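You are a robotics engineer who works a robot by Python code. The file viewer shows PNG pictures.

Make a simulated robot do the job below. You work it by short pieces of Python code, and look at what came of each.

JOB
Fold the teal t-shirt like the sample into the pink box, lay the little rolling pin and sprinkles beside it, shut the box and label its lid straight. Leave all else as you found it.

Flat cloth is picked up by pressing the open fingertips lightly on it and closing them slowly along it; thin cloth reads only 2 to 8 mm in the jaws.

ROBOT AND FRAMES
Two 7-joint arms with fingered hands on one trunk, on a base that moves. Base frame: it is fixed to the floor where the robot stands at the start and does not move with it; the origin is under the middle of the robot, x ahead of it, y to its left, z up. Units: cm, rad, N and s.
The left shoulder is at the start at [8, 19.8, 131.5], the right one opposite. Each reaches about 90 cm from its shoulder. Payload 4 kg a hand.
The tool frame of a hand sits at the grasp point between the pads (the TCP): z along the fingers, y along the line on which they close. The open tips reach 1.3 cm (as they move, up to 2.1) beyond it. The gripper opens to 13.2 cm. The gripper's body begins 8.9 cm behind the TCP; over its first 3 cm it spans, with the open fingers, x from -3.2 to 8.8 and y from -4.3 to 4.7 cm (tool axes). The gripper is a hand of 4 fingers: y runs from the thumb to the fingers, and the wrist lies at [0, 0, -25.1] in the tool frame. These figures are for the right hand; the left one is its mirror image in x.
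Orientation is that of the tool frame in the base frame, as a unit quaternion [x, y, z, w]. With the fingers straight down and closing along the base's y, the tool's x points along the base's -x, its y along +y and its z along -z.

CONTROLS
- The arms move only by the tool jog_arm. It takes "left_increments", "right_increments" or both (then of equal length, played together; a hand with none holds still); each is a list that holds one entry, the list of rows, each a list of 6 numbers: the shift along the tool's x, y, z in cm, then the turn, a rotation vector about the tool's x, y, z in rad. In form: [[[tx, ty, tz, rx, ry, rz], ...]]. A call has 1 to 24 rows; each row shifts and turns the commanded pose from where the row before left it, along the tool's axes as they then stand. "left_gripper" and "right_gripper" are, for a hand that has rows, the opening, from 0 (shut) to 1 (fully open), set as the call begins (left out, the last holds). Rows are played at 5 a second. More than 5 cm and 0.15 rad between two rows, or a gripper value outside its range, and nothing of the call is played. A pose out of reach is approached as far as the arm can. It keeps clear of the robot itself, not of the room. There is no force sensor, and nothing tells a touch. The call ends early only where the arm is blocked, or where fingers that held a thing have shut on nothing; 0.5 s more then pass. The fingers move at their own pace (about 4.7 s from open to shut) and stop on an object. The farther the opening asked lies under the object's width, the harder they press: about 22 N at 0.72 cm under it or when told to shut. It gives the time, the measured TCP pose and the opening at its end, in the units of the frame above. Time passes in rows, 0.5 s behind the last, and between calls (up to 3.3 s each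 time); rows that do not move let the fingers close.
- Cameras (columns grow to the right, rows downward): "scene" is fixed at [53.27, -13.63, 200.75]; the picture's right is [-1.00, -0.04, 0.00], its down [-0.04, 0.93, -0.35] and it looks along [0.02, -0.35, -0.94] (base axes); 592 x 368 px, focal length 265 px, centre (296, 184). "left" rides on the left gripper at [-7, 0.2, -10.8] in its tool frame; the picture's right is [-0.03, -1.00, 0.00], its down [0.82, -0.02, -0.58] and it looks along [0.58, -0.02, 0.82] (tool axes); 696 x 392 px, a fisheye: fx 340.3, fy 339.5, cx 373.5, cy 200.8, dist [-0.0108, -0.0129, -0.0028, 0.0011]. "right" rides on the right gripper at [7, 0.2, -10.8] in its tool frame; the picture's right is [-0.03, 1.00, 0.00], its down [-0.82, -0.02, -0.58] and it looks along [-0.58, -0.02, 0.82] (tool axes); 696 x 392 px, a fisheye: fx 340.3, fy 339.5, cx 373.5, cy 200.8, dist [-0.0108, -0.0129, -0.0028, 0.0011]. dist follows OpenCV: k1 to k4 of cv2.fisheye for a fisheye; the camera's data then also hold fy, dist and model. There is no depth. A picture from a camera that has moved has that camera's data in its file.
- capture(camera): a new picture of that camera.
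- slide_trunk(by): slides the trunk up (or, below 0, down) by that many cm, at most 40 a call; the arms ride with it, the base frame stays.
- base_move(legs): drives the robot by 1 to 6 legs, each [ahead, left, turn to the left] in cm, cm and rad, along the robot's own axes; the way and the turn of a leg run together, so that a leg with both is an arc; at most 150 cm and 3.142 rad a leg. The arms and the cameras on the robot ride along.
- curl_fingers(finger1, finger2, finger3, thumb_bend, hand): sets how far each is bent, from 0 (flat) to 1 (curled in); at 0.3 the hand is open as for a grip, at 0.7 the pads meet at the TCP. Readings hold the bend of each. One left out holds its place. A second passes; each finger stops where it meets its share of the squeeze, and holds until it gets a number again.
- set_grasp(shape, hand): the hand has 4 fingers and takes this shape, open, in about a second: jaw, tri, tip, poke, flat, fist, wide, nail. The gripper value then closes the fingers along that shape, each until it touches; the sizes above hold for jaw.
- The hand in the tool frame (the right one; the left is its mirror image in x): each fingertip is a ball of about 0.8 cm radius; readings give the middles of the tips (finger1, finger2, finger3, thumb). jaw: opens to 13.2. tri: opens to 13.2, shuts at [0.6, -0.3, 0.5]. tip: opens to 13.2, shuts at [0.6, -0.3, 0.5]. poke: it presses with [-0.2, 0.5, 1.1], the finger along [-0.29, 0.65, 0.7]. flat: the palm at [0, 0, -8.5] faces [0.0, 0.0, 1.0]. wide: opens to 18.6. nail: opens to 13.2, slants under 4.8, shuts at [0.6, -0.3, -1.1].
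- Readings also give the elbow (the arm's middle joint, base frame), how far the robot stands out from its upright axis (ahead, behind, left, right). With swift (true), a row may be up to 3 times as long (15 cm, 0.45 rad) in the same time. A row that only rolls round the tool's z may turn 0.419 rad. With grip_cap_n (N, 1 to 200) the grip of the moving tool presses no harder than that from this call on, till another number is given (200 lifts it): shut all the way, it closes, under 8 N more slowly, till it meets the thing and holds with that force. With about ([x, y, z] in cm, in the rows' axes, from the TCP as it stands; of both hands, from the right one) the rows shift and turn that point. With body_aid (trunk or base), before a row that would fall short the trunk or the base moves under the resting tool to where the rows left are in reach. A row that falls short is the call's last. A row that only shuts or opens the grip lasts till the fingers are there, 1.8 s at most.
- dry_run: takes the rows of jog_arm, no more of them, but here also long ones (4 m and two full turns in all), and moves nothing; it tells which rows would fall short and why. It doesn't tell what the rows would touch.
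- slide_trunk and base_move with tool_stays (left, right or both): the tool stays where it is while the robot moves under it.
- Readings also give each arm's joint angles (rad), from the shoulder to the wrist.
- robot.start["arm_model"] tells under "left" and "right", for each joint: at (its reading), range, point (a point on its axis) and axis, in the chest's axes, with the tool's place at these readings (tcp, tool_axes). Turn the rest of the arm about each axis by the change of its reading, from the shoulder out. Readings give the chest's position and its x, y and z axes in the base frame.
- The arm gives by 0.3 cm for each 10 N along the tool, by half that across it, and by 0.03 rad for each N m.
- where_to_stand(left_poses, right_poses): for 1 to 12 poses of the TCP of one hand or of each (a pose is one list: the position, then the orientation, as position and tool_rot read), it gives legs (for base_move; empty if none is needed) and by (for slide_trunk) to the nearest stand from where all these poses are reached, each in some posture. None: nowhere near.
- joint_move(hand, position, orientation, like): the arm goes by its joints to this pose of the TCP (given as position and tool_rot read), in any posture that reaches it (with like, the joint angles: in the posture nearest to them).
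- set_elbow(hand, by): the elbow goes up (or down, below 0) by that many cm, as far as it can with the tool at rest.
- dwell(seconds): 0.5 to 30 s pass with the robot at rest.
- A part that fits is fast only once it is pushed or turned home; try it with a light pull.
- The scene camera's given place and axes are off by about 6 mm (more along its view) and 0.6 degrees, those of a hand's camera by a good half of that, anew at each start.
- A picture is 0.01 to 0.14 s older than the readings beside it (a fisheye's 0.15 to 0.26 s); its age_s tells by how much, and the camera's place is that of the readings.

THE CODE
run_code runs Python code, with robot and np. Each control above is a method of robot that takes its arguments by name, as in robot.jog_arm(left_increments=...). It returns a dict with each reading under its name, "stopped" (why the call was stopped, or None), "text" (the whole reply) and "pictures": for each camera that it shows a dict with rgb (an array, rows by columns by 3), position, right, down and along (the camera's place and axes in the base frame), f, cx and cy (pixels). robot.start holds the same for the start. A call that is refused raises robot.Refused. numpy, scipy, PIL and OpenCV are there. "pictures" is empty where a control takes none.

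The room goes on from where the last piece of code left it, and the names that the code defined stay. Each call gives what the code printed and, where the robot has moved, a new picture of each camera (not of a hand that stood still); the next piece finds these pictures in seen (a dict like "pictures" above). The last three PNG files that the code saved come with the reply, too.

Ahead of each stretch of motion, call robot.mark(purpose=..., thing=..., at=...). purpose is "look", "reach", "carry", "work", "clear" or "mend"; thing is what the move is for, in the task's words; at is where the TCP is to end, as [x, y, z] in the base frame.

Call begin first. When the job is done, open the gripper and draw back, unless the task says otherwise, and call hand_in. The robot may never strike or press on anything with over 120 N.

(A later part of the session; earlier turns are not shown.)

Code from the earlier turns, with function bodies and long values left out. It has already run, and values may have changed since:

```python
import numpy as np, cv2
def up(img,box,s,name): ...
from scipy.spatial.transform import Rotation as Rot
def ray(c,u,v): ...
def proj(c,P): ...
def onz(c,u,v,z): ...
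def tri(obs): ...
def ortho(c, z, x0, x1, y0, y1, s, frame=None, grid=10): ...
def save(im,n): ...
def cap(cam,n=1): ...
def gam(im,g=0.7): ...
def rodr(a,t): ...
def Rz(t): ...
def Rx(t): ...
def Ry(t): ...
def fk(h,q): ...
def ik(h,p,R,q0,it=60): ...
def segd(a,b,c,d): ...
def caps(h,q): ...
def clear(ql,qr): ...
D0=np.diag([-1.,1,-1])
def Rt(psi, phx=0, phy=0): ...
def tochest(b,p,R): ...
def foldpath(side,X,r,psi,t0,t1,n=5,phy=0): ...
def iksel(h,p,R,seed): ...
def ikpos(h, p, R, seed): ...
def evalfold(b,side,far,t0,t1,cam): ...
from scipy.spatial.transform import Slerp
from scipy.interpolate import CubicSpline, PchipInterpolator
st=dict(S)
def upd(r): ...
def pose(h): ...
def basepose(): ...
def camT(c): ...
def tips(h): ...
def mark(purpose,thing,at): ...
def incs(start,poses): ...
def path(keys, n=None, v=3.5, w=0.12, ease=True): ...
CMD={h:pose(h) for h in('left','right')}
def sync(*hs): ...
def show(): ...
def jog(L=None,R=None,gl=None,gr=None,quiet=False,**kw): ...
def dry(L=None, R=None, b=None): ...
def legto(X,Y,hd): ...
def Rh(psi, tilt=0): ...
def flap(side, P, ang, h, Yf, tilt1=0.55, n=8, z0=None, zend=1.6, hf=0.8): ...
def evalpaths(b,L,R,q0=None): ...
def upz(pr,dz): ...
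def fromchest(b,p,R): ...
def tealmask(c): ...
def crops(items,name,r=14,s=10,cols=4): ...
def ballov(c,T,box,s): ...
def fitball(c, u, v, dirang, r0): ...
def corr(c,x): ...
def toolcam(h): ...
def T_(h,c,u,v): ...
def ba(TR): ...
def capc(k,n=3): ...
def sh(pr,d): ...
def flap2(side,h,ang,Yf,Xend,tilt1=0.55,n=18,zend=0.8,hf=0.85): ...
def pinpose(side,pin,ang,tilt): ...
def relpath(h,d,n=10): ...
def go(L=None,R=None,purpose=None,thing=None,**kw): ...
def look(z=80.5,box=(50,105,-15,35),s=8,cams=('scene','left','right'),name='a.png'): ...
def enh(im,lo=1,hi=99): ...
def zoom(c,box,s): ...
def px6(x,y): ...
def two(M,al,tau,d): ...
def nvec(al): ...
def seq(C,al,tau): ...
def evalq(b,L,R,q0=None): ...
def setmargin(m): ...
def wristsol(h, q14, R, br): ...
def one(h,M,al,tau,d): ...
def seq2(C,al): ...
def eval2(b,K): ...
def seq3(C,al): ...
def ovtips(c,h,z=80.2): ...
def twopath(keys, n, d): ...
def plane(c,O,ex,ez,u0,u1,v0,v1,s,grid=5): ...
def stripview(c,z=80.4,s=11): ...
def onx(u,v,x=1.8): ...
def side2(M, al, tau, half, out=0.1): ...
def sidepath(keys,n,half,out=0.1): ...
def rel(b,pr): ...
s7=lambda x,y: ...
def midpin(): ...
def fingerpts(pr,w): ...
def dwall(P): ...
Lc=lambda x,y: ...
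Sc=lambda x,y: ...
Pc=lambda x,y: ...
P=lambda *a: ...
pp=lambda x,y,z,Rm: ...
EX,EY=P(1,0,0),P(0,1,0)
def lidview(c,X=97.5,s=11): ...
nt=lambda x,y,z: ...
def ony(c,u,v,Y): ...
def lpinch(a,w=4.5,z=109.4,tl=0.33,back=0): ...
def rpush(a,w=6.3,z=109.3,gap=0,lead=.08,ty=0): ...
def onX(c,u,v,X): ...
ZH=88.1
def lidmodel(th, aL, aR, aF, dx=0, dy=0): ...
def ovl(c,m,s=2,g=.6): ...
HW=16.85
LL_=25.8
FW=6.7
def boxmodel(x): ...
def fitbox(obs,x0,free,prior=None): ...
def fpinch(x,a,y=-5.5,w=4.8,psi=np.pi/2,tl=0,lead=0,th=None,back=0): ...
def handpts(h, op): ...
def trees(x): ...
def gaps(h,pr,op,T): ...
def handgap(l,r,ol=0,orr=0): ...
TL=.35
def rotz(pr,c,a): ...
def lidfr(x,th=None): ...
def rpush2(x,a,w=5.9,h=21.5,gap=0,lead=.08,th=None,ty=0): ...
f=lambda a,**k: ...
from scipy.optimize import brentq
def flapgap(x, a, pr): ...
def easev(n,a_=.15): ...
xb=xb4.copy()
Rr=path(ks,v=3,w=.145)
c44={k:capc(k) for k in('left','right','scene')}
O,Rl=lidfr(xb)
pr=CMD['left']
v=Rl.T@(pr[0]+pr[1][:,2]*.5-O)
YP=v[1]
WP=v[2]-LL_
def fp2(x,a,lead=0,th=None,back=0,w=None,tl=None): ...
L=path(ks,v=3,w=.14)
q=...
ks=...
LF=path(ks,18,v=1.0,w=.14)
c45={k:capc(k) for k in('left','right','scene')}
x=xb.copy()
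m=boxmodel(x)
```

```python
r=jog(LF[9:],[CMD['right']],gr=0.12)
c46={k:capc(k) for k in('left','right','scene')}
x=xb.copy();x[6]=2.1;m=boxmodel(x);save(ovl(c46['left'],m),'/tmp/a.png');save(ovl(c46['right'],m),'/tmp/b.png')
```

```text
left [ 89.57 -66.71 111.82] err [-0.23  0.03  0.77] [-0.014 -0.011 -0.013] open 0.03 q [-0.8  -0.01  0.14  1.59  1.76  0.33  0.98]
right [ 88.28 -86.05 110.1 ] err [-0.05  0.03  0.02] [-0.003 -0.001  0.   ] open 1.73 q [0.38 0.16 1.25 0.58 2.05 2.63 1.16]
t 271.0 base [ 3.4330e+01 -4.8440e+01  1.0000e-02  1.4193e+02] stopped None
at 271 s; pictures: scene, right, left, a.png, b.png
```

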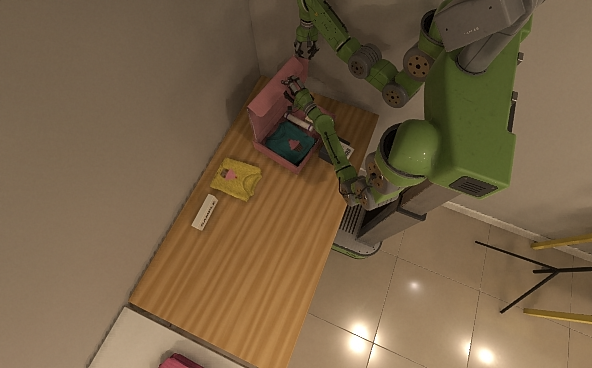

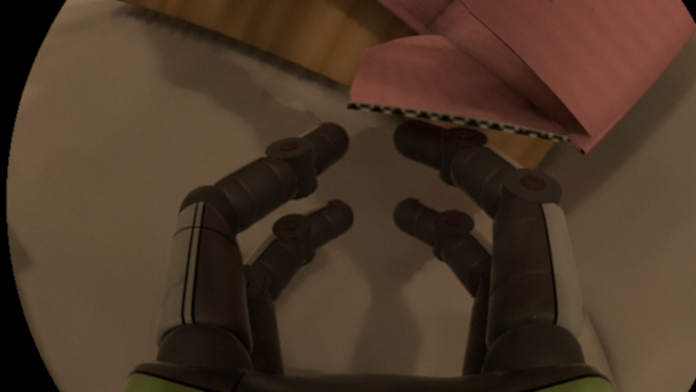

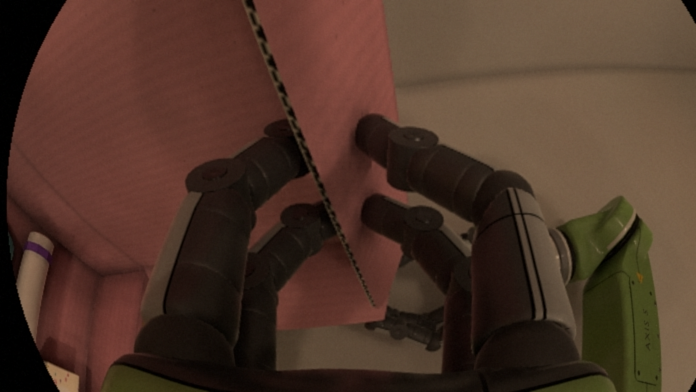

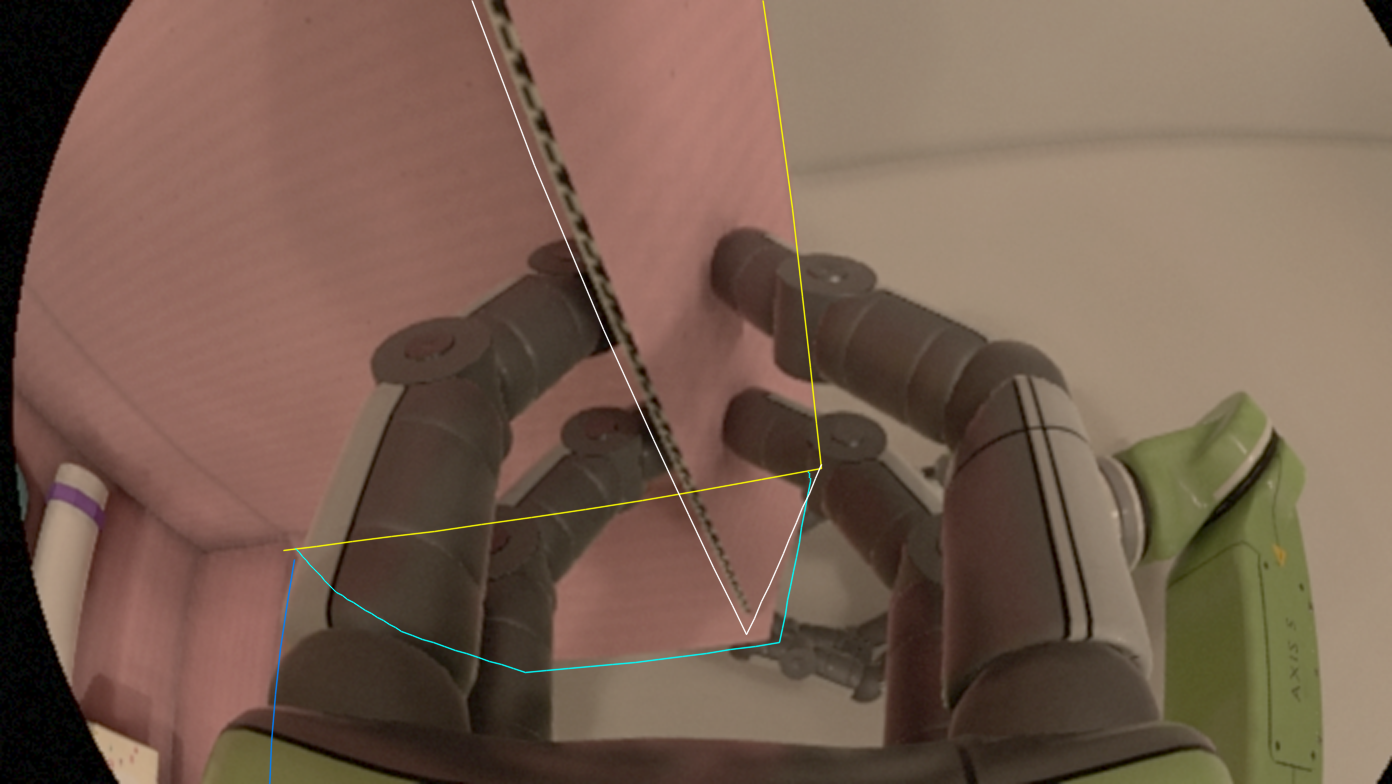

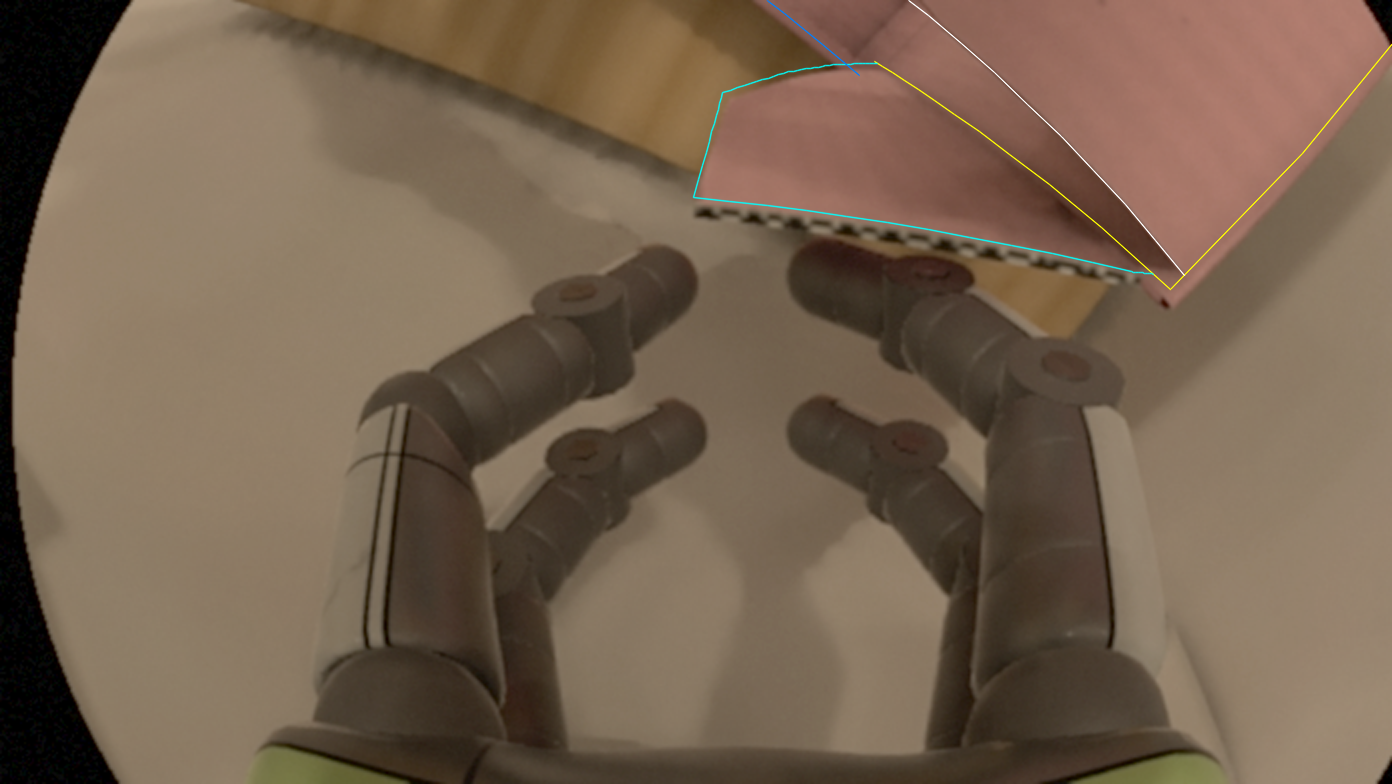

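```python
OPL=8.0
def lstr(x,th,a,off=0,g=.1,w=4.1,h=21.5,op=None,pitch=0):
    d=(OPL if op is None else op)+1.6;O,Rl=lidfr(x,th)
    po=P(-w*np.sin(a)+(.95+off)*np.cos(a),w*np.cos(a)+(.95+off)*np.sin(a),h);xi=.95+g
    pi_=P(xi,po[1]-np.sqrt(d*d-(xi-po[0])**2),h)
    A_=O+Rl@(po+P(0,HW,0));B_=O+Rl@(pi_+P(0,HW,0));u=(A_-B_)/d
    fw=Rz(x[2])@Ry(pitch)@EX;z=np.cross(u,fw);z/=np.linalg.norm(z)
    if z[2]>0:z=-z
    y=-u;xx=np.cross(y,z);R=np.c_[xx,y,z]     # left hand: camera on -x side (toward robot)
    return ((A_+B_)/2+xx*1.8-z*.5,R)
def flapgap2(x,th,a,pr,op):
    O,Rl=lidfr(x,th);q,rad=handpts('right',op);wv=(pr[0]+q@pr[1].T-O)@Rl-P(0,-HW,0);wv=wv@Rz(a).T
    n_,w_,h_=wv[:,0],-wv[:,1],wv[:,2];top=25.3-np.clip(w_,0,FW)*.343
    dw=np.maximum(w_-FW,0)+np.maximum(-w_,0);dh=np.maximum(h_-top,0);k=np.hypot(dw,dh)<rad*.9
    return float((n_[k]-np.sqrt(rad[k]**2-dw[k]**2-dh[k]**2)-.15).min())
def rcl(x,th,a,off=0,lead=.1,w=None,h=None,op=1.7,pitch=0):
    O,Rl=lidfr(x,th);w=np.interp(th,[0,1.24],[4.5,4.0]) if w is None else w;h=np.interp(th,[0,1.24],[21.3,19.6]) if h is None else h
    R=Rl@Rz(np.pi/2-a-lead)@Rl.T@Rz(x[2])@Ry(pitch)@Rz(-np.pi/2)@D0
    mk=lambda g:(O+Rl@(P(0,-HW,h)+Rz(-a)@P(2.85+g,-w,0))-R[:,2]*.5,R)
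    return mk(brentq(lambda g:flapgap2(x,th,a,mk(g),op)-off,-1.5,4))
xb[6]=1.1
Ls=[];Rs=[]
for th,aL,aR,off in[(0,1.03,.89,.6),(0.03,1.35,1.3,0),(.1,1.68,1.68,0),(.3,1.68,1.68,0),(.5,1.68,1.68,0),(.7,1.68,1.68,0),(.9,1.68,1.68,0),(1.1,1.68,1.68,0),(1.24,1.68,1.68,0)]:
    l=lstr(xb,th,aL,off,g=.1+off);r_=rcl(xb,th,aR,off);x=xb.copy();x[3:6]=th,aL,aR;T=trees(x)
    Ls.append(l);Rs.append(r_)
    print(th,l[0].round(1),l[1][:,2].round(2),(-l[1][:,0]).round(2),gaps('left',l,OPL,T),'|',r_[0].round(1),r_[1][:,2].round(2),gaps('right',r_,1.7,T))
ksb=[CMD['left'],fp2(xb,1.7,lead=-.28),fp2(xb,1.2,lead=-.1)]
kk=[fp2(xb,1.15,lead=-.1,back=5),sh(Ls[0],(0,0,9))]
Lq=path(ksb,3)+path([ksb[-1]]+kk,6)+Ls
r=dry(Lq,[CMD['right']]*9+Rs)
q={h:np.array(st[h+'_joint angles']) for h in('left','right')}
for l,r_ in zip(Lq,[CMD['right']]*9+Rs):
    q['left'],e=ik('left',*tochest(basepose(),*l),q['left'],60);q['right'],e2=ik('right',*tochest(basepose(),*r_),q['right'],60);print(q['left'].round(2),round(e,2),q['right'].round(2),round(e2,2))
```

```text
0 [ 99.4 -47.1 110.1] [ 0.  0. -1.] [-0.96 -0.27 -0.  ] {'lid': 0.7, 'L': 0.6, 'R': 25.7, 'F': 1.1} | [ 89.4 -85.3 109.9] [ 0.  0. -1.] {'lid': 1.3, 'L': 32.7, 'R': 0.6, 'F': 1.7}
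0.03 [ 97.7 -48.1 110. ] [-0.   -0.02 -1.  ] [-0.95 -0.32  0.01] {'lid': 0.1, 'L': 0.0, 'R': 24.5, 'F': 0.8} | [ 86.7 -83.2 109.7] [-0.   -0.01 -1.  ] {'lid': 0.7, 'L': 30.1, 'R': 0.0, 'F': 1.1}
0.1 [ 95.7 -48.9 109.8] [-0.01 -0.06 -1.  ] [-0.93 -0.36  0.04] {'lid': 0.1, 'L': 0.0, 'R': 23.6, 'F': 0.2} | [ 84.4 -81.1 109.2] [ 0.01  0.02 -1.  ] {'lid': 0.7, 'L': 28.5, 'R': 0.0, 'F': -0.2}
0.3 [ 91.7 -48.1 108.5] [-0.04 -0.18 -0.98] [-0.94 -0.33  0.1 ] {'lid': 0.1, 'L': 0.0, 'R': 23.6, 'F': 1.0} | [ 80.6 -80.4 107.2] [ 0.02  0.06 -1.  ] {'lid': 0.7, 'L': 28.8, 'R': 0.0, 'F': -0.1}
0.5 [ 88.  -47.3 106.4] [-0.06 -0.29 -0.95] [-0.95 -0.27  0.14] {'lid': 0.1, 'L': 0.0, 'R': 23.7, 'F': 1.5} | [ 77.4 -79.8 104.5] [ 0.03  0.1  -0.99] {'lid': 0.7, 'L': 29.1, 'R': 0.0, 'F': 0.3}
0.7 [ 84.7 -46.8 103.7] [-0.08 -0.38 -0.92] [-0.97 -0.19  0.16] {'lid': 0.1, 'L': 0.0, 'R': 23.7, 'F': 1.9} | [ 74.8 -79.3 101.2] [ 0.04  0.13 -0.99] {'lid': 0.7, 'L': 29.5, 'R': 0.0, 'F': 0.3}
0.9 [ 82.  -46.3 100.4] [-0.09 -0.44 -0.89] [-0.98 -0.11  0.15] {'lid': 0.1, 'L': 0.0, 'R': 23.7, 'F': 2.5} | [ 73.  -78.9  97.6] [ 0.04  0.16 -0.99] {'lid': 0.6, 'L': 29.9, 'R': 0.0, 'F': 0.4}
1.1 [ 80.1 -46.1  96.7] [-0.1  -0.49 -0.87] [-0.99 -0.02  0.12] {'lid': 0.1, 'L': 0.0, 'R': 23.8, 'F': 3.3} | [ 71.9 -78.6  93.7] [ 0.05  0.18 -0.98] {'lid': 0.6, 'L': 30.3, 'R': 0.0, 'F': 0.7}
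1.24 [ 79.1 -46.   93.9] [-0.11 -0.51 -0.85] [-0.99  0.05  0.09] {'lid': 0.1, 'L': 0.0, 'R': 23.8, 'F': 3.4} | [ 71.6 -78.5  90.9] [ 0.05  0.19 -0.98] {'lid': 0.5, 'L': 30.5, 'R': 0.0, 'F': 0.8}
every row is in reach
[-0.8  -0.16  0.45  1.54  2.35  0.51  0.41] 0.02 [0.38 0.18 1.23 0.57 2.06 2.62 1.17] 0.0
[-0.77 -0.2   0.67  1.54  2.62  0.89  0.07] 0.0 [0.38 0.18 1.23 0.57 2.06 2.62 1.17] 0.0
[-0.74 -0.15  0.77  1.5   2.67  1.17 -0.04] 0.02 [0.38 0.18 1.23 0.57 2.06 2.62 1.17] 0.0
[-0.75 -0.27  0.89  1.63  2.57  1.41 -0.07] 0.0 [0.38 0.18 1.23 0.57 2.06 2.62 1.17] 0.0
[-0.78 -0.24  0.99  1.58  2.2   1.8   0.25] 0.0 [0.38 0.18 1.23 0.57 2.06 2.62 1.17] 0.0
[-0.7  -0.11  1.11  1.36  1.93  2.24  0.4 ] 0.0 [0.38 0.18 1.23 0.57 2.06 2.62 1.17] 0.0
[-0.55  0.15  1.16  0.99  1.76  2.61  0.51] 0.0 [0.38 0.18 1.23 0.57 2.06 2.62 1.17] 0.0
[-0.38  0.65  0.84  0.64  1.8   2.8   0.74] 0.01 [0.38 0.18 1.23 0.57 2.06 2.62 1.17] 0.0
[-0.32  1.01  0.4   0.62  1.95  2.75  0.96] 0.0 [0.38 0.18 1.23 0.57 2.06 2.62 1.17] 0.0
[-0.32  0.98  0.12  0.83  2.16  2.49  1.18] 0.0 [0.36 0.22 1.16 0.61 2.05 2.63 1.32] 0.0
[-0.34  0.89  0.18  0.9   2.1   2.6   1.17] 0.0 [0.34 0.05 1.26 0.73 1.92 2.77 1.63] 0.0
[-0.34  0.79  0.25  0.98  2.06  2.7   1.16] 0.0 [ 0.32 -0.1   1.35  0.8   1.9   2.83  1.98] 0.0
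[-0.29  0.51  0.51  1.06  2.09  2.83  1.04] 0.0 [ 0.36 -0.3   1.4   0.95  1.96  2.82  1.97] 0.0
[-0.25  0.29  0.64  1.15  2.24  2.8   1.03] 0.01 [ 0.4  -0.44  1.34  1.13  2.04  2.78  1.97] 0.0
[-0.2   0.17  0.58  1.31  2.4   2.74  1.01] 0.0 [ 0.44 -0.51  1.21  1.29  2.14  2.7   1.99] 0.0
[-0.16  0.09  0.48  1.44  2.58  2.62  1.01] 0.0 [ 0.47 -0.52  1.05  1.41  2.27  2.58  2.02] 0.0
[-0.14  0.05  0.38  1.49  2.75  2.46  0.99] 0.01 [ 0.5  -0.49  0.89  1.46  2.39  2.44  2.07] 0.0
[-0.12  0.08  0.22  1.55  2.83  2.36  0.94] 0.01 [ 0.51 -0.46  0.8   1.46  2.48  2.33  2.1 ] 0.0
at 271 s; pictures: scene
```

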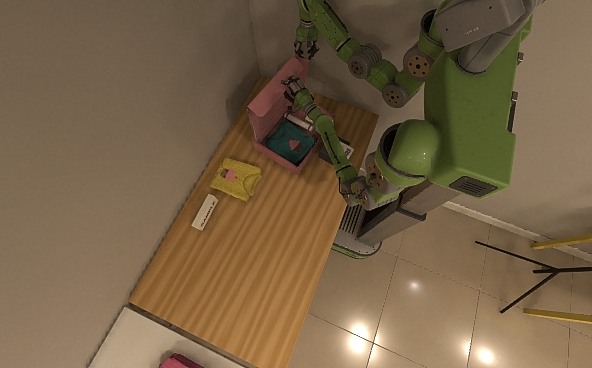

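```python
def boxpt(x,b): return P(x[0],x[1],ZH)+Rz(x[2])@np.array(b,float)
def fpush(x,xb_,y,z,tilt=-.15,yaw=0):
    # xb_: box-frame x of the pushing face; z: height of the pushing pair's tip centres
    R=Rz(x[2]+yaw)@Ry(tilt)@D0;p=boxpt(x,(xb_-.95,y,z-ZH))+R[:,0]*1.8
    return (p-R[:,2]*.5,R)
def lpress(x,th,tau,y=9.3,h=21.5,dz=0,op=OPL,pitch=0):
    O,Rl=lidfr(x,th);B_=O+Rl@P(.95,y,h)+P(0,0,dz);R=Rz(x[2])@Ry(pitch)@Rt(np.pi,tau,0)
    return (B_+R[:,0]*1.8-R[:,1]*(op+1.6)/2-R[:,2]*.5,R)
print(lpress(xb,1.24,.55)[0],Ls[-1][0])
for y in(-6,0):
  Lq=[Ls[2],Ls[5],Ls[-1]]+[lpress(xb,1.24,t) for t in(.5,.3,.15)]+[lpress(xb,t,.1) for t in(1.24,1.24,1.4,1.57)]
  Rq=[Rs[2],Rs[5],Rs[-1],sh(Rs[-1],(0,-2,3)),fpush(xb,-30,-20,93,yaw=-.8),fpush(xb,-31,y-5,92,yaw=-.3),fpush(xb,-30,y,91),fpush(xb,-25.3,y,91),fpush(xb,-25.3,y,89.6),fpush(xb,-28,y,89.6)]
  r=dry(Lq,Rq)
  print([handgap(l,r_,OPL,1.7) for l,r_ in zip(Lq,Rq)])
  q={h:np.array(st[h+'_joint angles']) for h in('left','right')};q['left']=np.array([-0.34,0.79,0.25,0.98,2.06,2.7,1.16])
  for l,r_ in zip(Lq,Rq):
    q['left'],e=ik('left',*tochest(basepose(),*l),q['left'],60);q['right'],e2=ik('right',*tochest(basepose(),*r_),q['right'],60);print(r_[0].round(1),q['left'].round(2),round(e,2),q['right'].round(2),round(e2,2),round(clear(q['left'],q['right']),1))
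```

```text
[ 79.89738471 -46.33734267  93.89897848] [ 79.10992169 -45.97021524  93.86273864]
right hand would fall short: row 5, 6, 7, 8, 9, 10 (row 5: the arm would meet the robot's body; short by 6.5 cm and 0.454 rad; another posture of the arm reaches the last pose; with body_aid the robot looks for a place from which the rows are in reach)
[19.5, 20.5, 20.5, 23.3, 21.6, 15.5, 12.4, 9.0, 8.3, 9.7]
[ 84.4 -81.1 109.2] [-0.34  0.79  0.25  0.98  2.06  2.7   1.15] 0.0 [ 0.32 -0.1   1.35  0.8   1.9   2.83  1.98] 0.0 19.4
[ 74.8 -79.3 101.2] [-0.2   0.19  0.53  1.35  2.38  2.77  0.99] 0.0 [ 0.44 -0.5   1.2   1.3   2.14  2.71  1.98] 0.01 22.9
[ 71.6 -78.5  90.9] [-0.12  0.08  0.21  1.56  2.83  2.36  0.94] 0.02 [ 0.51 -0.45  0.76  1.48  2.47  2.35  2.09] 0.0 22.6
[ 71.6 -80.5  93.9] [-0.15  0.1   0.23  1.54  2.78  2.37  0.78] 0.0 [ 0.56 -0.45  0.87  1.45  2.36  2.49  1.95] 0.0 22.2
[ 59.7 -75.2  93.2] [-0.26  0.09  0.3   1.57  2.49  2.48  0.76] 0.01 [ 0.26 -1.02  0.78  2.    2.37  2.02  1.63] 0.0 24.2
[ 59.9 -66.8  92.2] [-0.35  0.08  0.36  1.55  2.26  2.57  0.73] 0.0 [-0.2  -1.04  0.73  2.02  2.41  1.95  1.64] 0.0 19.7
[ 61.7 -62.7  91.2] [-0.38  0.08  0.38  1.53  2.18  2.6   0.71] 0.0 [-0.36 -0.97  0.75  1.93  2.43  1.94  1.51] 0.01 15.5
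[ 66.3 -63.6  91.2] [-0.38  0.08  0.38  1.53  2.18  2.6   0.71] 0.0 [-0.24 -0.85  0.8   1.8   2.42  1.99  1.36] 0.01 14.7
[ 66.3 -63.6  89.8] [-0.38  0.08  0.27  1.57  2.3   2.44  0.83] 0.0 [-0.24 -0.83  0.77  1.78  2.45  1.93  1.39] 0.0 14.1
[ 63.6 -63.1  89.8] [-0.38  0.09  0.18  1.56  2.42  2.27  0.95] 0.0 [-0.31 -0.9   0.74  1.85  2.46  1.91  1.47] 0.0 14.8
right hand would fall short: row 5, 6, 7, 8, 9, 10 (row 5: the arm would meet the robot's body; short by 6.5 cm and 0.454 rad; no clear posture reaches the last pose from here; it does with the base 10.0 cm ahead and 0.0 to the left; it does with the tool turned by [0.227, -0.14, 0.035] rad about the base axes; with body_aid the robot looks for a place from which the rows are in reach)
[19.5, 20.5, 20.5, 23.3, 21.6, 11.4, 9.9, 5.5, 4.3, 6.4]
[ 84.4 -81.1 109.2] [-0.34  0.79  0.25  0.98  2.06  2.7   1.15] 0.0 [ 0.32 -0.1   1.35  0.8   1.9   2.83  1.98] 0.0 19.4
[ 74.8 -79.3 101.2] [-0.2   0.19  0.53  1.35  2.38  2.77  0.99] 0.0 [ 0.44 -0.5   1.2   1.3   2.14  2.71  1.98] 0.01 22.9
[ 71.6 -78.5  90.9] [-0.12  0.08  0.21  1.56  2.83  2.36  0.94] 0.02 [ 0.51 -0.45  0.76  1.48  2.47  2.35  2.09] 0.0 22.6
[ 71.6 -80.5  93.9] [-0.15  0.1   0.23  1.54  2.78  2.37  0.78] 0.0 [ 0.56 -0.45  0.87  1.45  2.36  2.49  1.95] 0.0 22.2
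[ 59.7 -75.2  93.2] [-0.26  0.09  0.3   1.57  2.49  2.48  0.76] 0.01 [ 0.26 -1.02  0.78  2.    2.37  2.02  1.63] 0.0 24.2
[ 61.1 -61.   92.2] [-0.35  0.08  0.36  1.55  2.26  2.57  0.73] 0.0 [-0.51 -0.94  0.77  1.93  2.31  2.07  1.87] 0.01 13.7
[ 62.9 -56.8  91.2] [-0.38  0.08  0.38  1.53  2.18  2.6   0.71] 0.0 [-0.61 -0.84  0.78  1.82  2.35  2.04  1.69] 0.01 9.5
[ 67.5 -57.7  91.2] [-0.38  0.08  0.38  1.53  2.18  2.6   0.71] 0.0 [-0.47 -0.74  0.82  1.71  2.36  2.05  1.54] 0.01 8.8
[ 67.5 -57.7  89.8] [-0.38  0.08  0.27  1.57  2.3   2.44  0.83] 0.0 [-0.47 -0.72  0.78  1.69  2.39  2.    1.58] 0.0 8.6
[ 64.8 -57.2  89.8] [-0.38  0.09  0.18  1.56  2.42  2.27  0.95] 0.0 [-0.54 -0.78  0.76  1.76  2.38  1.99  1.66] 0.0 9.1
at 271 s; pictures: scene
```

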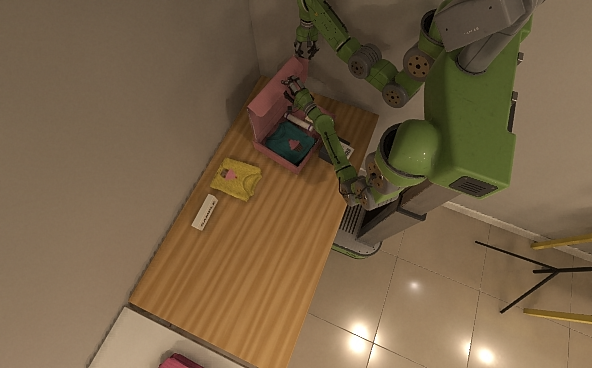

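```python
x=xb.copy();x[6]=1.12;T=trees(x)
L1=path([CMD['left'],fp2(xb,1.7,lead=-.27),fp2(xb,1.2,lead=-.08)],7)
r=go(L1,None,'clear','front flap of the lid')
k1=fp2(xb,1.15,lead=-.08,back=.3);k2=fp2(xb,1.12,lead=-.1,back=4.8)
if r:
    r=jog([k1]*2+path([k1,k2],3),None,gl=0.3)
c47={k:capc(k) for k in('left','right','scene')}
m=boxmodel(x);save(ovl(c47['left'],m),'/tmp/a.png');save(ovl(c47['right'],m),'/tmp/b.png')
```

```text
every row is in reach
left [ 89.16 -66.59 115.83] err [-0.1   0.02  0.01] [ 0.003  0.    -0.002] open 0.06 q [-0.74 -0.15  0.73  1.55  2.66  1.16 -0.04]
right [ 88.42 -86.12 110.07] err [ 0.09 -0.03 -0.01] [0. 0. 0.] open 1.73 q [0.38 0.16 1.26 0.58 2.05 2.63 1.16]
t 272.9 base [ 3.4330e+01 -4.8440e+01  1.0000e-02  1.4192e+02] stopped None
left [ 85.97 -64.33 118.56] err [-0.03 -0.06 -0.02] [ 0.002 -0.     0.001] open 4.0 q [-0.74 -0.23  0.86  1.64  2.61  1.45 -0.14]
right [ 88.45 -86.14 110.04] err [ 0.12 -0.05 -0.04] [0. 0. 0.] open 1.73 q [0.38 0.16 1.25 0.58 2.05 2.63 1.16]
t 274.5 base [ 3.4330e+01 -4.8440e+01  1.0000e-02  1.4192e+02] stopped None
at 275 s; pictures: scene, left, a.png, b.png
```

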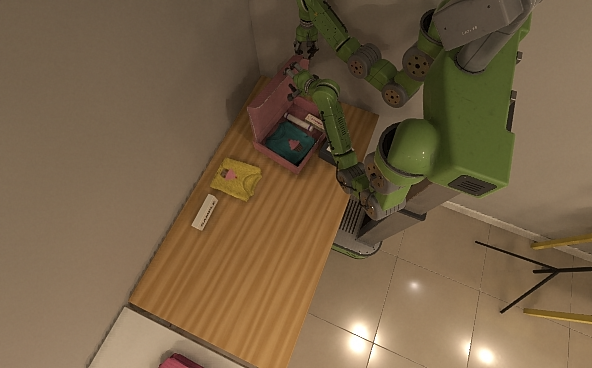

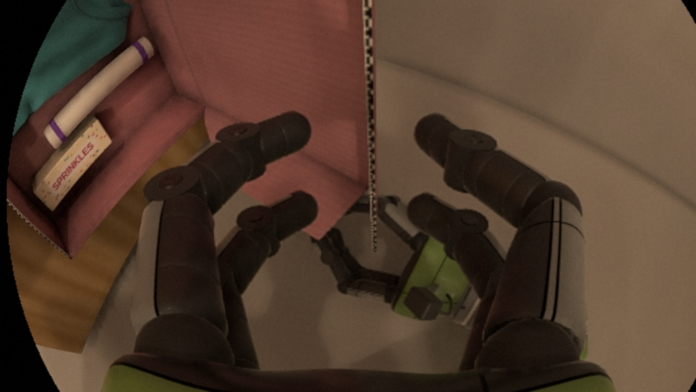

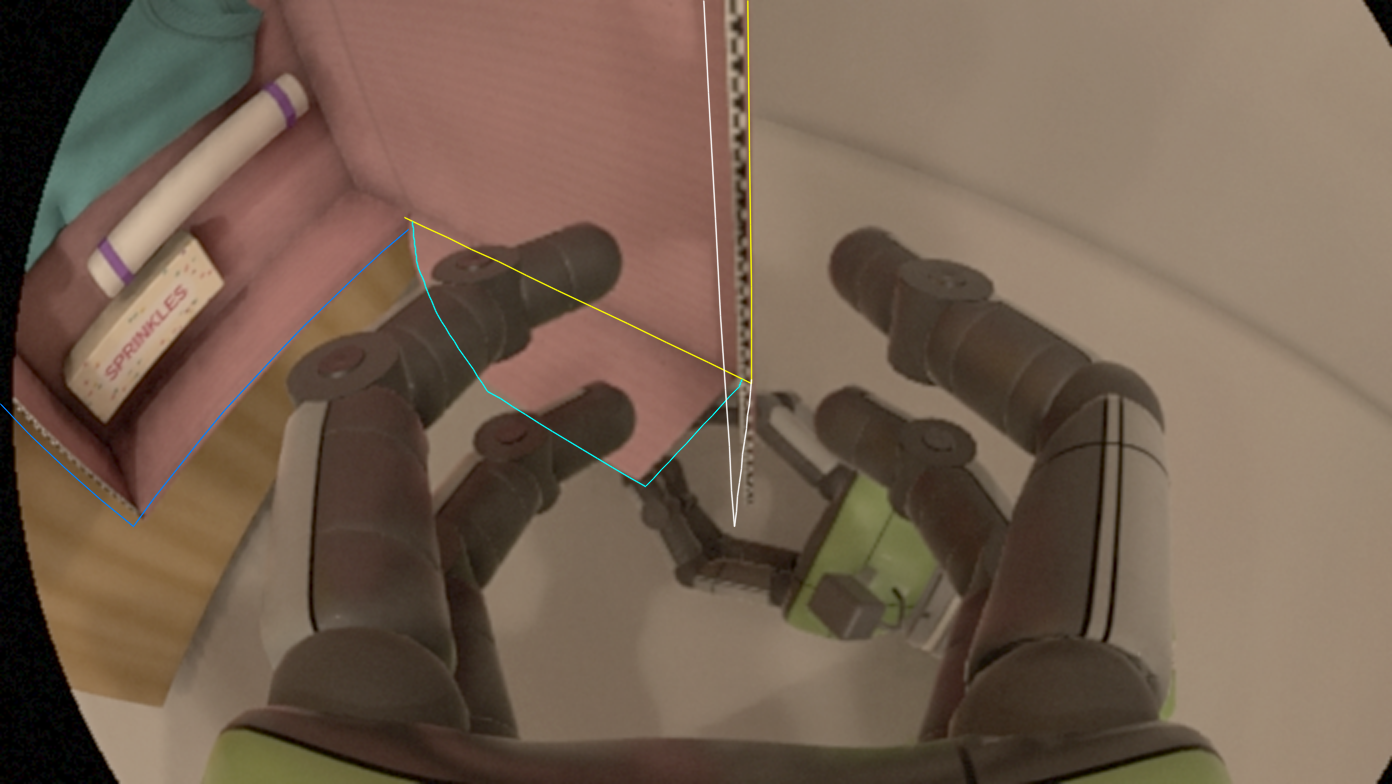

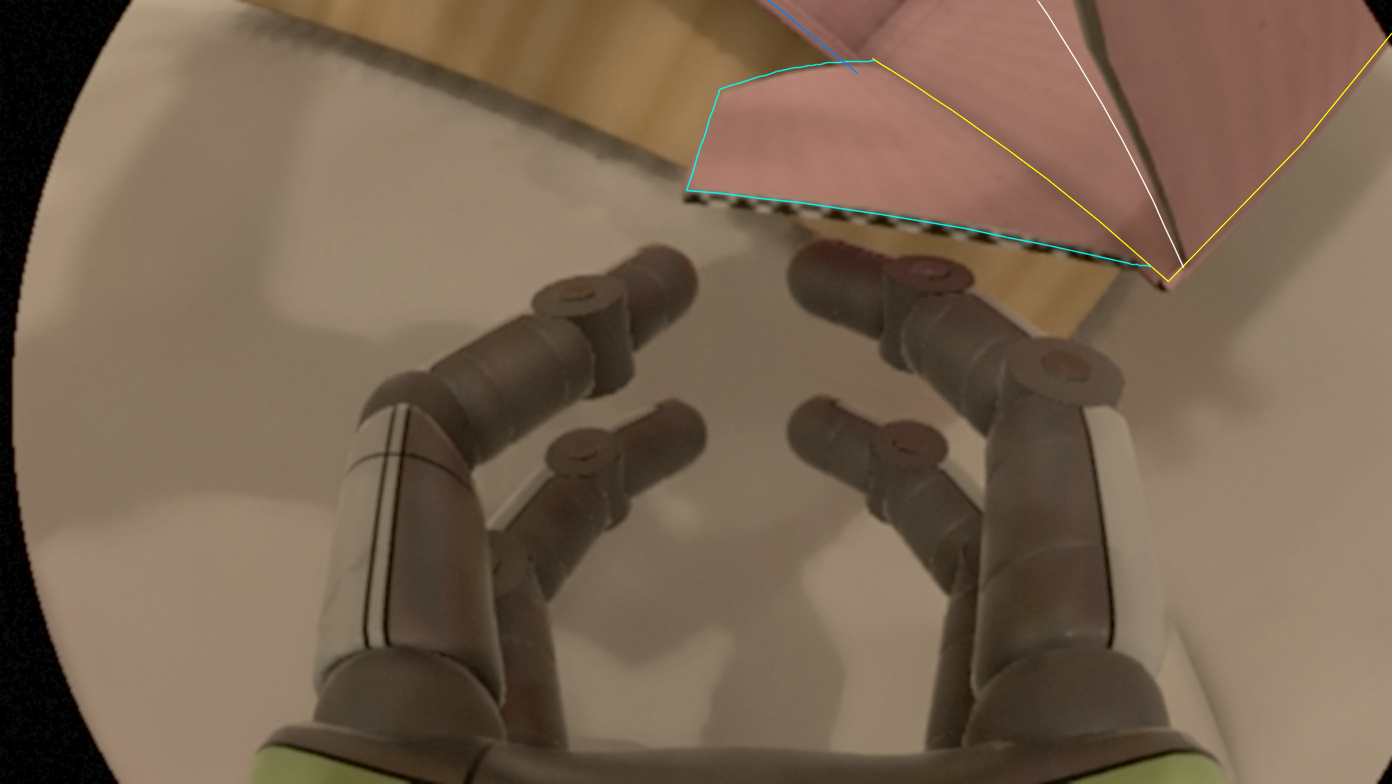

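```python
xb[6]=1.04;T=trees(xb)
l0=lstr(xb,0.005,1.03,.7,g=.7);p0=CMD['left'];mid=Slerp([0,1],Rot.from_matrix([p0[1],l0[1]]))
ks=[p0,(P(86.5,-61.5,122),mid(.22).as_matrix()),(P(92,-53,122.5),mid(.62).as_matrix()),(l0[0]+P(-1.3,-.3,9.5),mid(.92).as_matrix()),sh(l0,(0,0,4)),l0]
L=path(ks,v=4,w=.145);print(len(L))
for i,l in enumerate(L): print(l[0].round(1),gaps('left',l,min(8,4+.56*i),T))
r=dry(L)
```

```text
23
[ 86.  -64.2 118.7] {'lid': 8.1, 'L': 17.6, 'R': 15.2, 'F': 2.2}
[ 86.  -64.  119.1] {'lid': 8.5, 'L': 18.0, 'R': 15.5, 'F': 2.6}
[ 86.  -63.7 119.8] {'lid': 9.1, 'L': 18.6, 'R': 15.8, 'F': 2.8}
[ 86.1 -63.2 120.6] {'lid': 9.7, 'L': 18.6, 'R': 16.2, 'F': 3.1}
[ 86.3 -62.4 121.5] {'lid': 10.4, 'L': 18.0, 'R': 16.6, 'F': 3.6}
[ 86.5 -61.6 122. ] {'lid': 10.8, 'L': 17.2, 'R': 17.0, 'F': 3.8}
[ 86.8 -60.6 122.1] {'lid': 10.8, 'L': 16.0, 'R': 17.3, 'F': 3.7}
[ 87.4 -59.5 122.2] {'lid': 10.5, 'L': 14.8, 'R': 17.5, 'F': 3.4}
[ 88.1 -58.2 122.3] {'lid': 10.0, 'L': 13.5, 'R': 17.8, 'F': 2.9}
[ 89.  -56.9 122.4] {'lid': 9.3, 'L': 12.2, 'R': 18.3, 'F': 2.4}
[ 90.  -55.5 122.5] {'lid': 8.7, 'L': 11.2, 'R': 18.9, 'F': 2.1}
[ 91.  -54.2 122.5] {'lid': 8.0, 'L': 10.3, 'R': 19.7, 'F': 2.2}
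[ 92.  -53.  122.5] {'lid': 7.5, 'L': 9.7, 'R': 20.6, 'F': 1.8}
[ 93.1 -51.7 122.4] {'lid': 7.0, 'L': 9.1, 'R': 21.7, 'F': 1.6}
[ 94.3 -50.4 122.1] {'lid': 6.4, 'L': 8.5, 'R': 23.1, 'F': 1.8}
[ 95.5 -49.1 121.5] {'lid': 5.9, 'L': 7.8, 'R': 24.4, 'F': 2.4}
[ 96.8 -48.  120.8] {'lid': 5.0, 'L': 7.1, 'R': 25.2, 'F': 2.8}
[ 97.9 -47.4 119.8] {'lid': 4.0, 'L': 6.2, 'R': 25.8, 'F': 3.0}
[ 99.  -47.1 117.1] {'lid': 1.8, 'L': 3.7, 'R': 25.9, 'F': 1.7}
[ 99.4 -47.  113.8] {'lid': 0.7, 'L': 1.1, 'R': 26.0, 'F': 0.8}
[ 99.4 -47.  111.8] {'lid': 0.7, 'L': 0.7, 'R': 25.8, 'F': 1.4}
[ 99.4 -47.  110.5] {'lid': 0.7, 'L': 0.7, 'R': 25.8, 'F': 1.4}
[ 99.4 -47.  110.1] {'lid': 0.7, 'L': 0.7, 'R': 25.8, 'F': 1.1}
every row is in reach
at 275 s; pictures: scene
```

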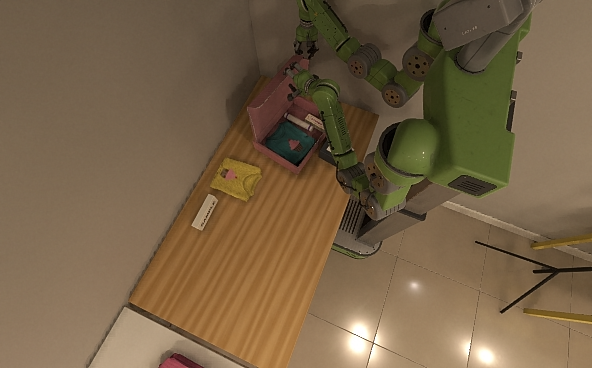

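```python
L=path(ks[:4]+[sh(l0,(-.1,0,6))],v=4,w=.145)
r=go(L,None,'reach','left edge of the lid',gl=OPL/13.2)
c48={k:capc(k) for k in('left','scene')}
m=boxmodel(xb);save(ovl(c48['left'],m),'/tmp/a.png');print(st['left_fingertips'])
```

```text
every row is in reach
left [ 99.18 -47.12 116.04] err [-0.09 -0.11 -0.06] [ 0.001 -0.001 -0.004] open 7.81 q [-0.32  0.93  0.39  0.71  1.97  2.73  0.97]
right [ 88.43 -86.12 110.05] err [ 0.1  -0.03 -0.03] [0. 0. 0.] open 1.73 q [0.38 0.15 1.26 0.58 2.05 2.64 1.16]
t 279.9 base [ 3.4330e+01 -4.8440e+01  1.0000e-02  1.4192e+02] stopped None
[[-1.83, 4.81, 0.51], [1.78, 4.77, 0.48], [1.82, -4.63, 0.53], [-1.81, -4.89, 0.5]]
at 280 s; pictures: scene, left, a.png
```

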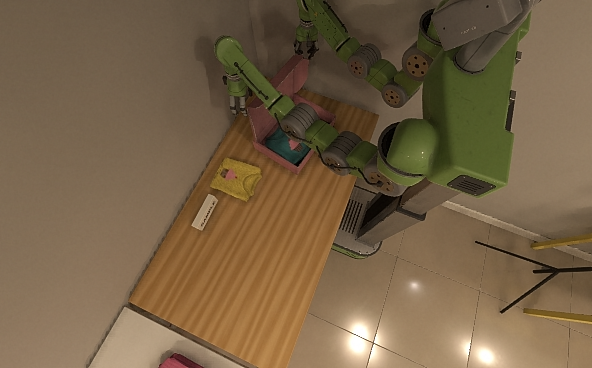

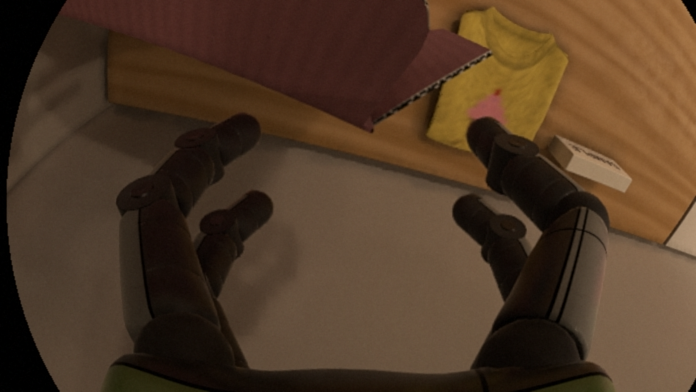

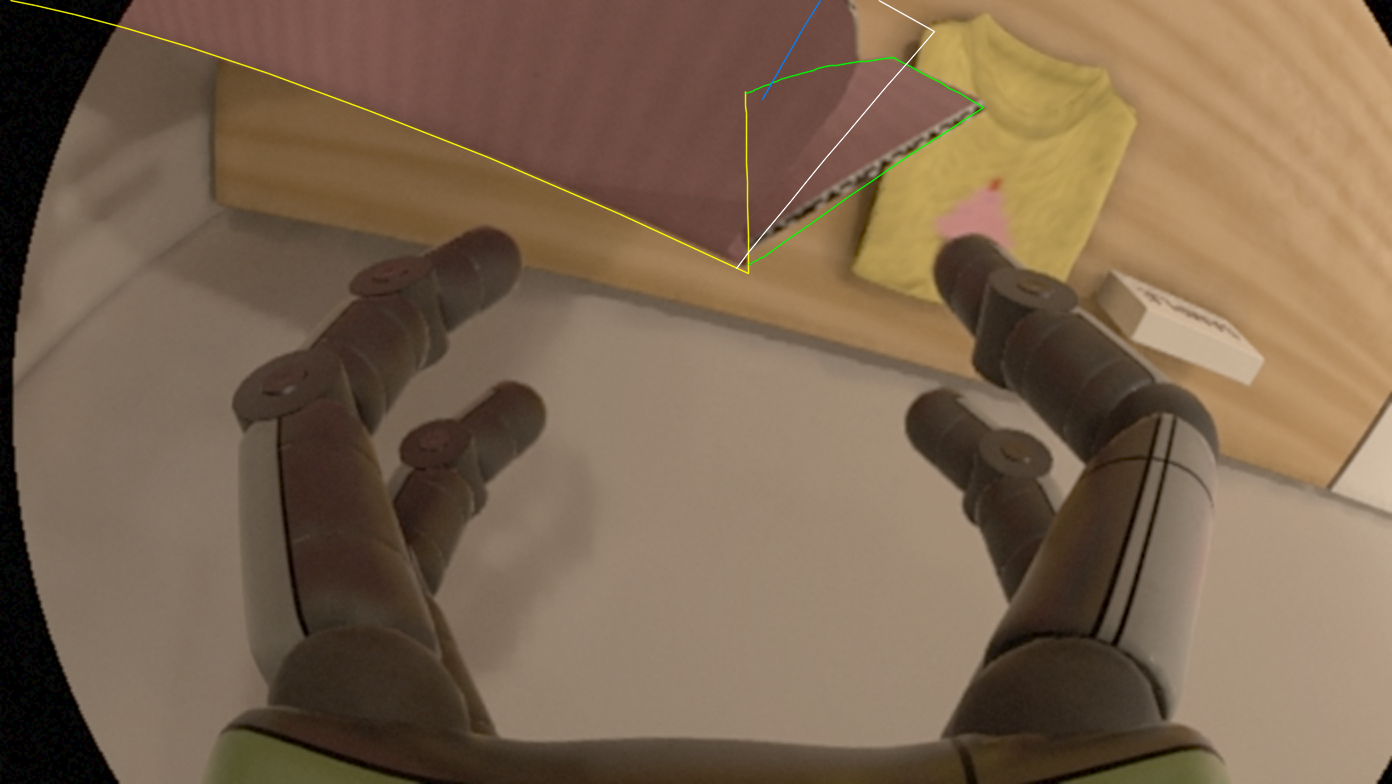

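```python
OPL=8.0;AT=1.70
def both(x,th,aL,aR,off=0,g=.1):
    return lstr(x,th,aL,off,g=g,h=22),rcl(x,th,aR,off,lead=np.interp(th,[0,.5,1],[.02,.04,.1]),h=np.interp(th,[0,1.24],[20.9,19.6]),w=np.interp(th,[0,1.24],[4.3,4.0]))
KK=[both(xb,.005,1.03,.89,.5,.6),both(xb,.02,1.35,1.28,0,.2),both(xb,.07,1.62,1.61)]+[both(xb,t,AT,AT) for t in(.16,.3,.45,.6,.73,.85)]
La=path([CMD['left'],KK[0][0]],4);Ra=path([CMD['right'],KK[0][1]],4)
def path2(KK,ts,n):
    s=easev(n)*(ts[-1]-ts[0])+ts[0];s=np.clip(s,ts[0],ts[-1]);out=[]
    for j in(0,1):
        pp_=PchipInterpolator(ts,np.array([k[j][0] for k in KK]))(s);RR=Slerp(ts,Rot.from_matrix([k[j][1] for k in KK]))(s).as_matrix();out.append(list(zip(pp_,RR)))
    return out
Lb,Rb=path2(KK,[0,3.2,6,7.6,9.6,11.7,13.8,15.6,17.3],20)
def maxstep(Ls_): return max(float(Rot.from_matrix(Ls_[i][1]@Ls_[i+1][1].T).magnitude()) for i in range(len(Ls_)-1)),max(np.linalg.norm(Ls_[i][0]-Ls_[i+1][0]) for i in range(len(Ls_)-1))
print(maxstep([CMD['left']]+La+Lb),maxstep([CMD['right']]+Ra+Rb))
for (th,aL,aR),k in zip([(.005,1.03,.89),(.02,1.35,1.28),(.07,1.62,1.61),(.16,AT,AT),(.3,AT,AT),(.45,AT,AT)],KK):
    x=xb.copy();x[3:6]=th,aL,aR;T=trees(x);print(th,gaps('left',k[0],OPL,T),gaps('right',k[1],1.7,T))
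r=dry(La+Lb,Ra+Rb)
```

```text
(0.045348111993173804, np.float64(1.7195524390301111)) (0.12423263739022412, np.float64(1.5333941972297853))
0.005 {'lid': 0.6, 'L': 0.5, 'R': 25.6, 'F': 1.4} {'lid': 0.6, 'L': 32.6, 'R': 0.5, 'F': 0.8}
0.02 {'lid': 0.2, 'L': 0.0, 'R': 24.5, 'F': 0.9} {'lid': 0.2, 'L': 30.1, 'R': 0.0, 'F': 0.5}
0.07 {'lid': 0.1, 'L': 0.0, 'R': 23.8, 'F': 0.4} {'lid': 0.2, 'L': 28.4, 'R': 0.0, 'F': 0.2}
0.16 {'lid': 0.1, 'L': 0.0, 'R': 23.5, 'F': 0.6} {'lid': 0.2, 'L': 28.0, 'R': 0.0, 'F': 0.1}
0.3 {'lid': 0.1, 'L': 0.0, 'R': 23.6, 'F': 1.1} {'lid': 0.2, 'L': 28.3, 'R': 0.0, 'F': -0.3}
0.45 {'lid': 0.1, 'L': 0.0, 'R': 23.6, 'F': 1.5} {'lid': 0.3, 'L': 28.5, 'R': 0.0, 'F': -0.1}
every row is in reach
at 280 s; pictures: scene
```

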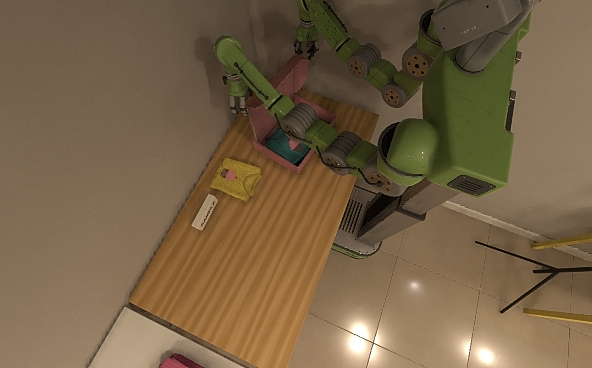

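```python
mark('reach','side flaps of the lid',Ra[-1][0]);r=jog(La,Ra,quiet=True)
mark('work','lid of the box',Rb[-1][0]);r=jog(Lb[:11],Rb[:11])
c49={k:capc(k) for k in('left','right','scene')}
sv=easev(20)*17.3;thv=np.interp(sv,[0,3.2,6,7.6,9.6,11.7,13.8,15.6,17.3],[.005,.02,.07,.16,.3,.45,.6,.73,.85]);print(thv[10])
x=xb.copy();x[3:6]=thv[10],AT,AT;m=boxmodel(x);save(ovl(c49['left'],m),'/tmp/a.png');save(ovl(c49['right'],m),'/tmp/b.png')
im=ovl(c49['scene'],m,6,.7);save(im[200:1300,1200:2400],'/tmp/c.png');print(st['left_fingertips'],st['right_fingertips'])
```

```text
left [ 91.34 -48.04 109.  ] err [-0.11  0.05  0.07] [ 0.003 -0.006 -0.001] open 8.0 q [-0.3   0.4   0.72  0.93  2.18  2.73  1.12]
right [ 80.78 -80.18 106.92] err [-0.02  0.01  0.06] [-0.004 -0.001  0.002] open 1.44 q [ 0.34 -0.31  1.38  0.99  1.94  2.82  1.93]
t 284.5 base [ 3.4330e+01 -4.8440e+01  1.0000e-02  1.4222e+02] stopped None
0.30483193277310927
[[-1.87, 4.88, 0.51], [1.78, 4.77, 0.48], [1.82, -4.63, 0.53], [-1.82, -4.81, 0.58]] [[1.8, 1.6, 0.47], [-1.76, 1.52, 0.54], [-1.88, -1.63, 0.56], [1.87, -1.52, 0.55]]
at 284 s; pictures: scene, right, left, a.png, b.png, c.png
```

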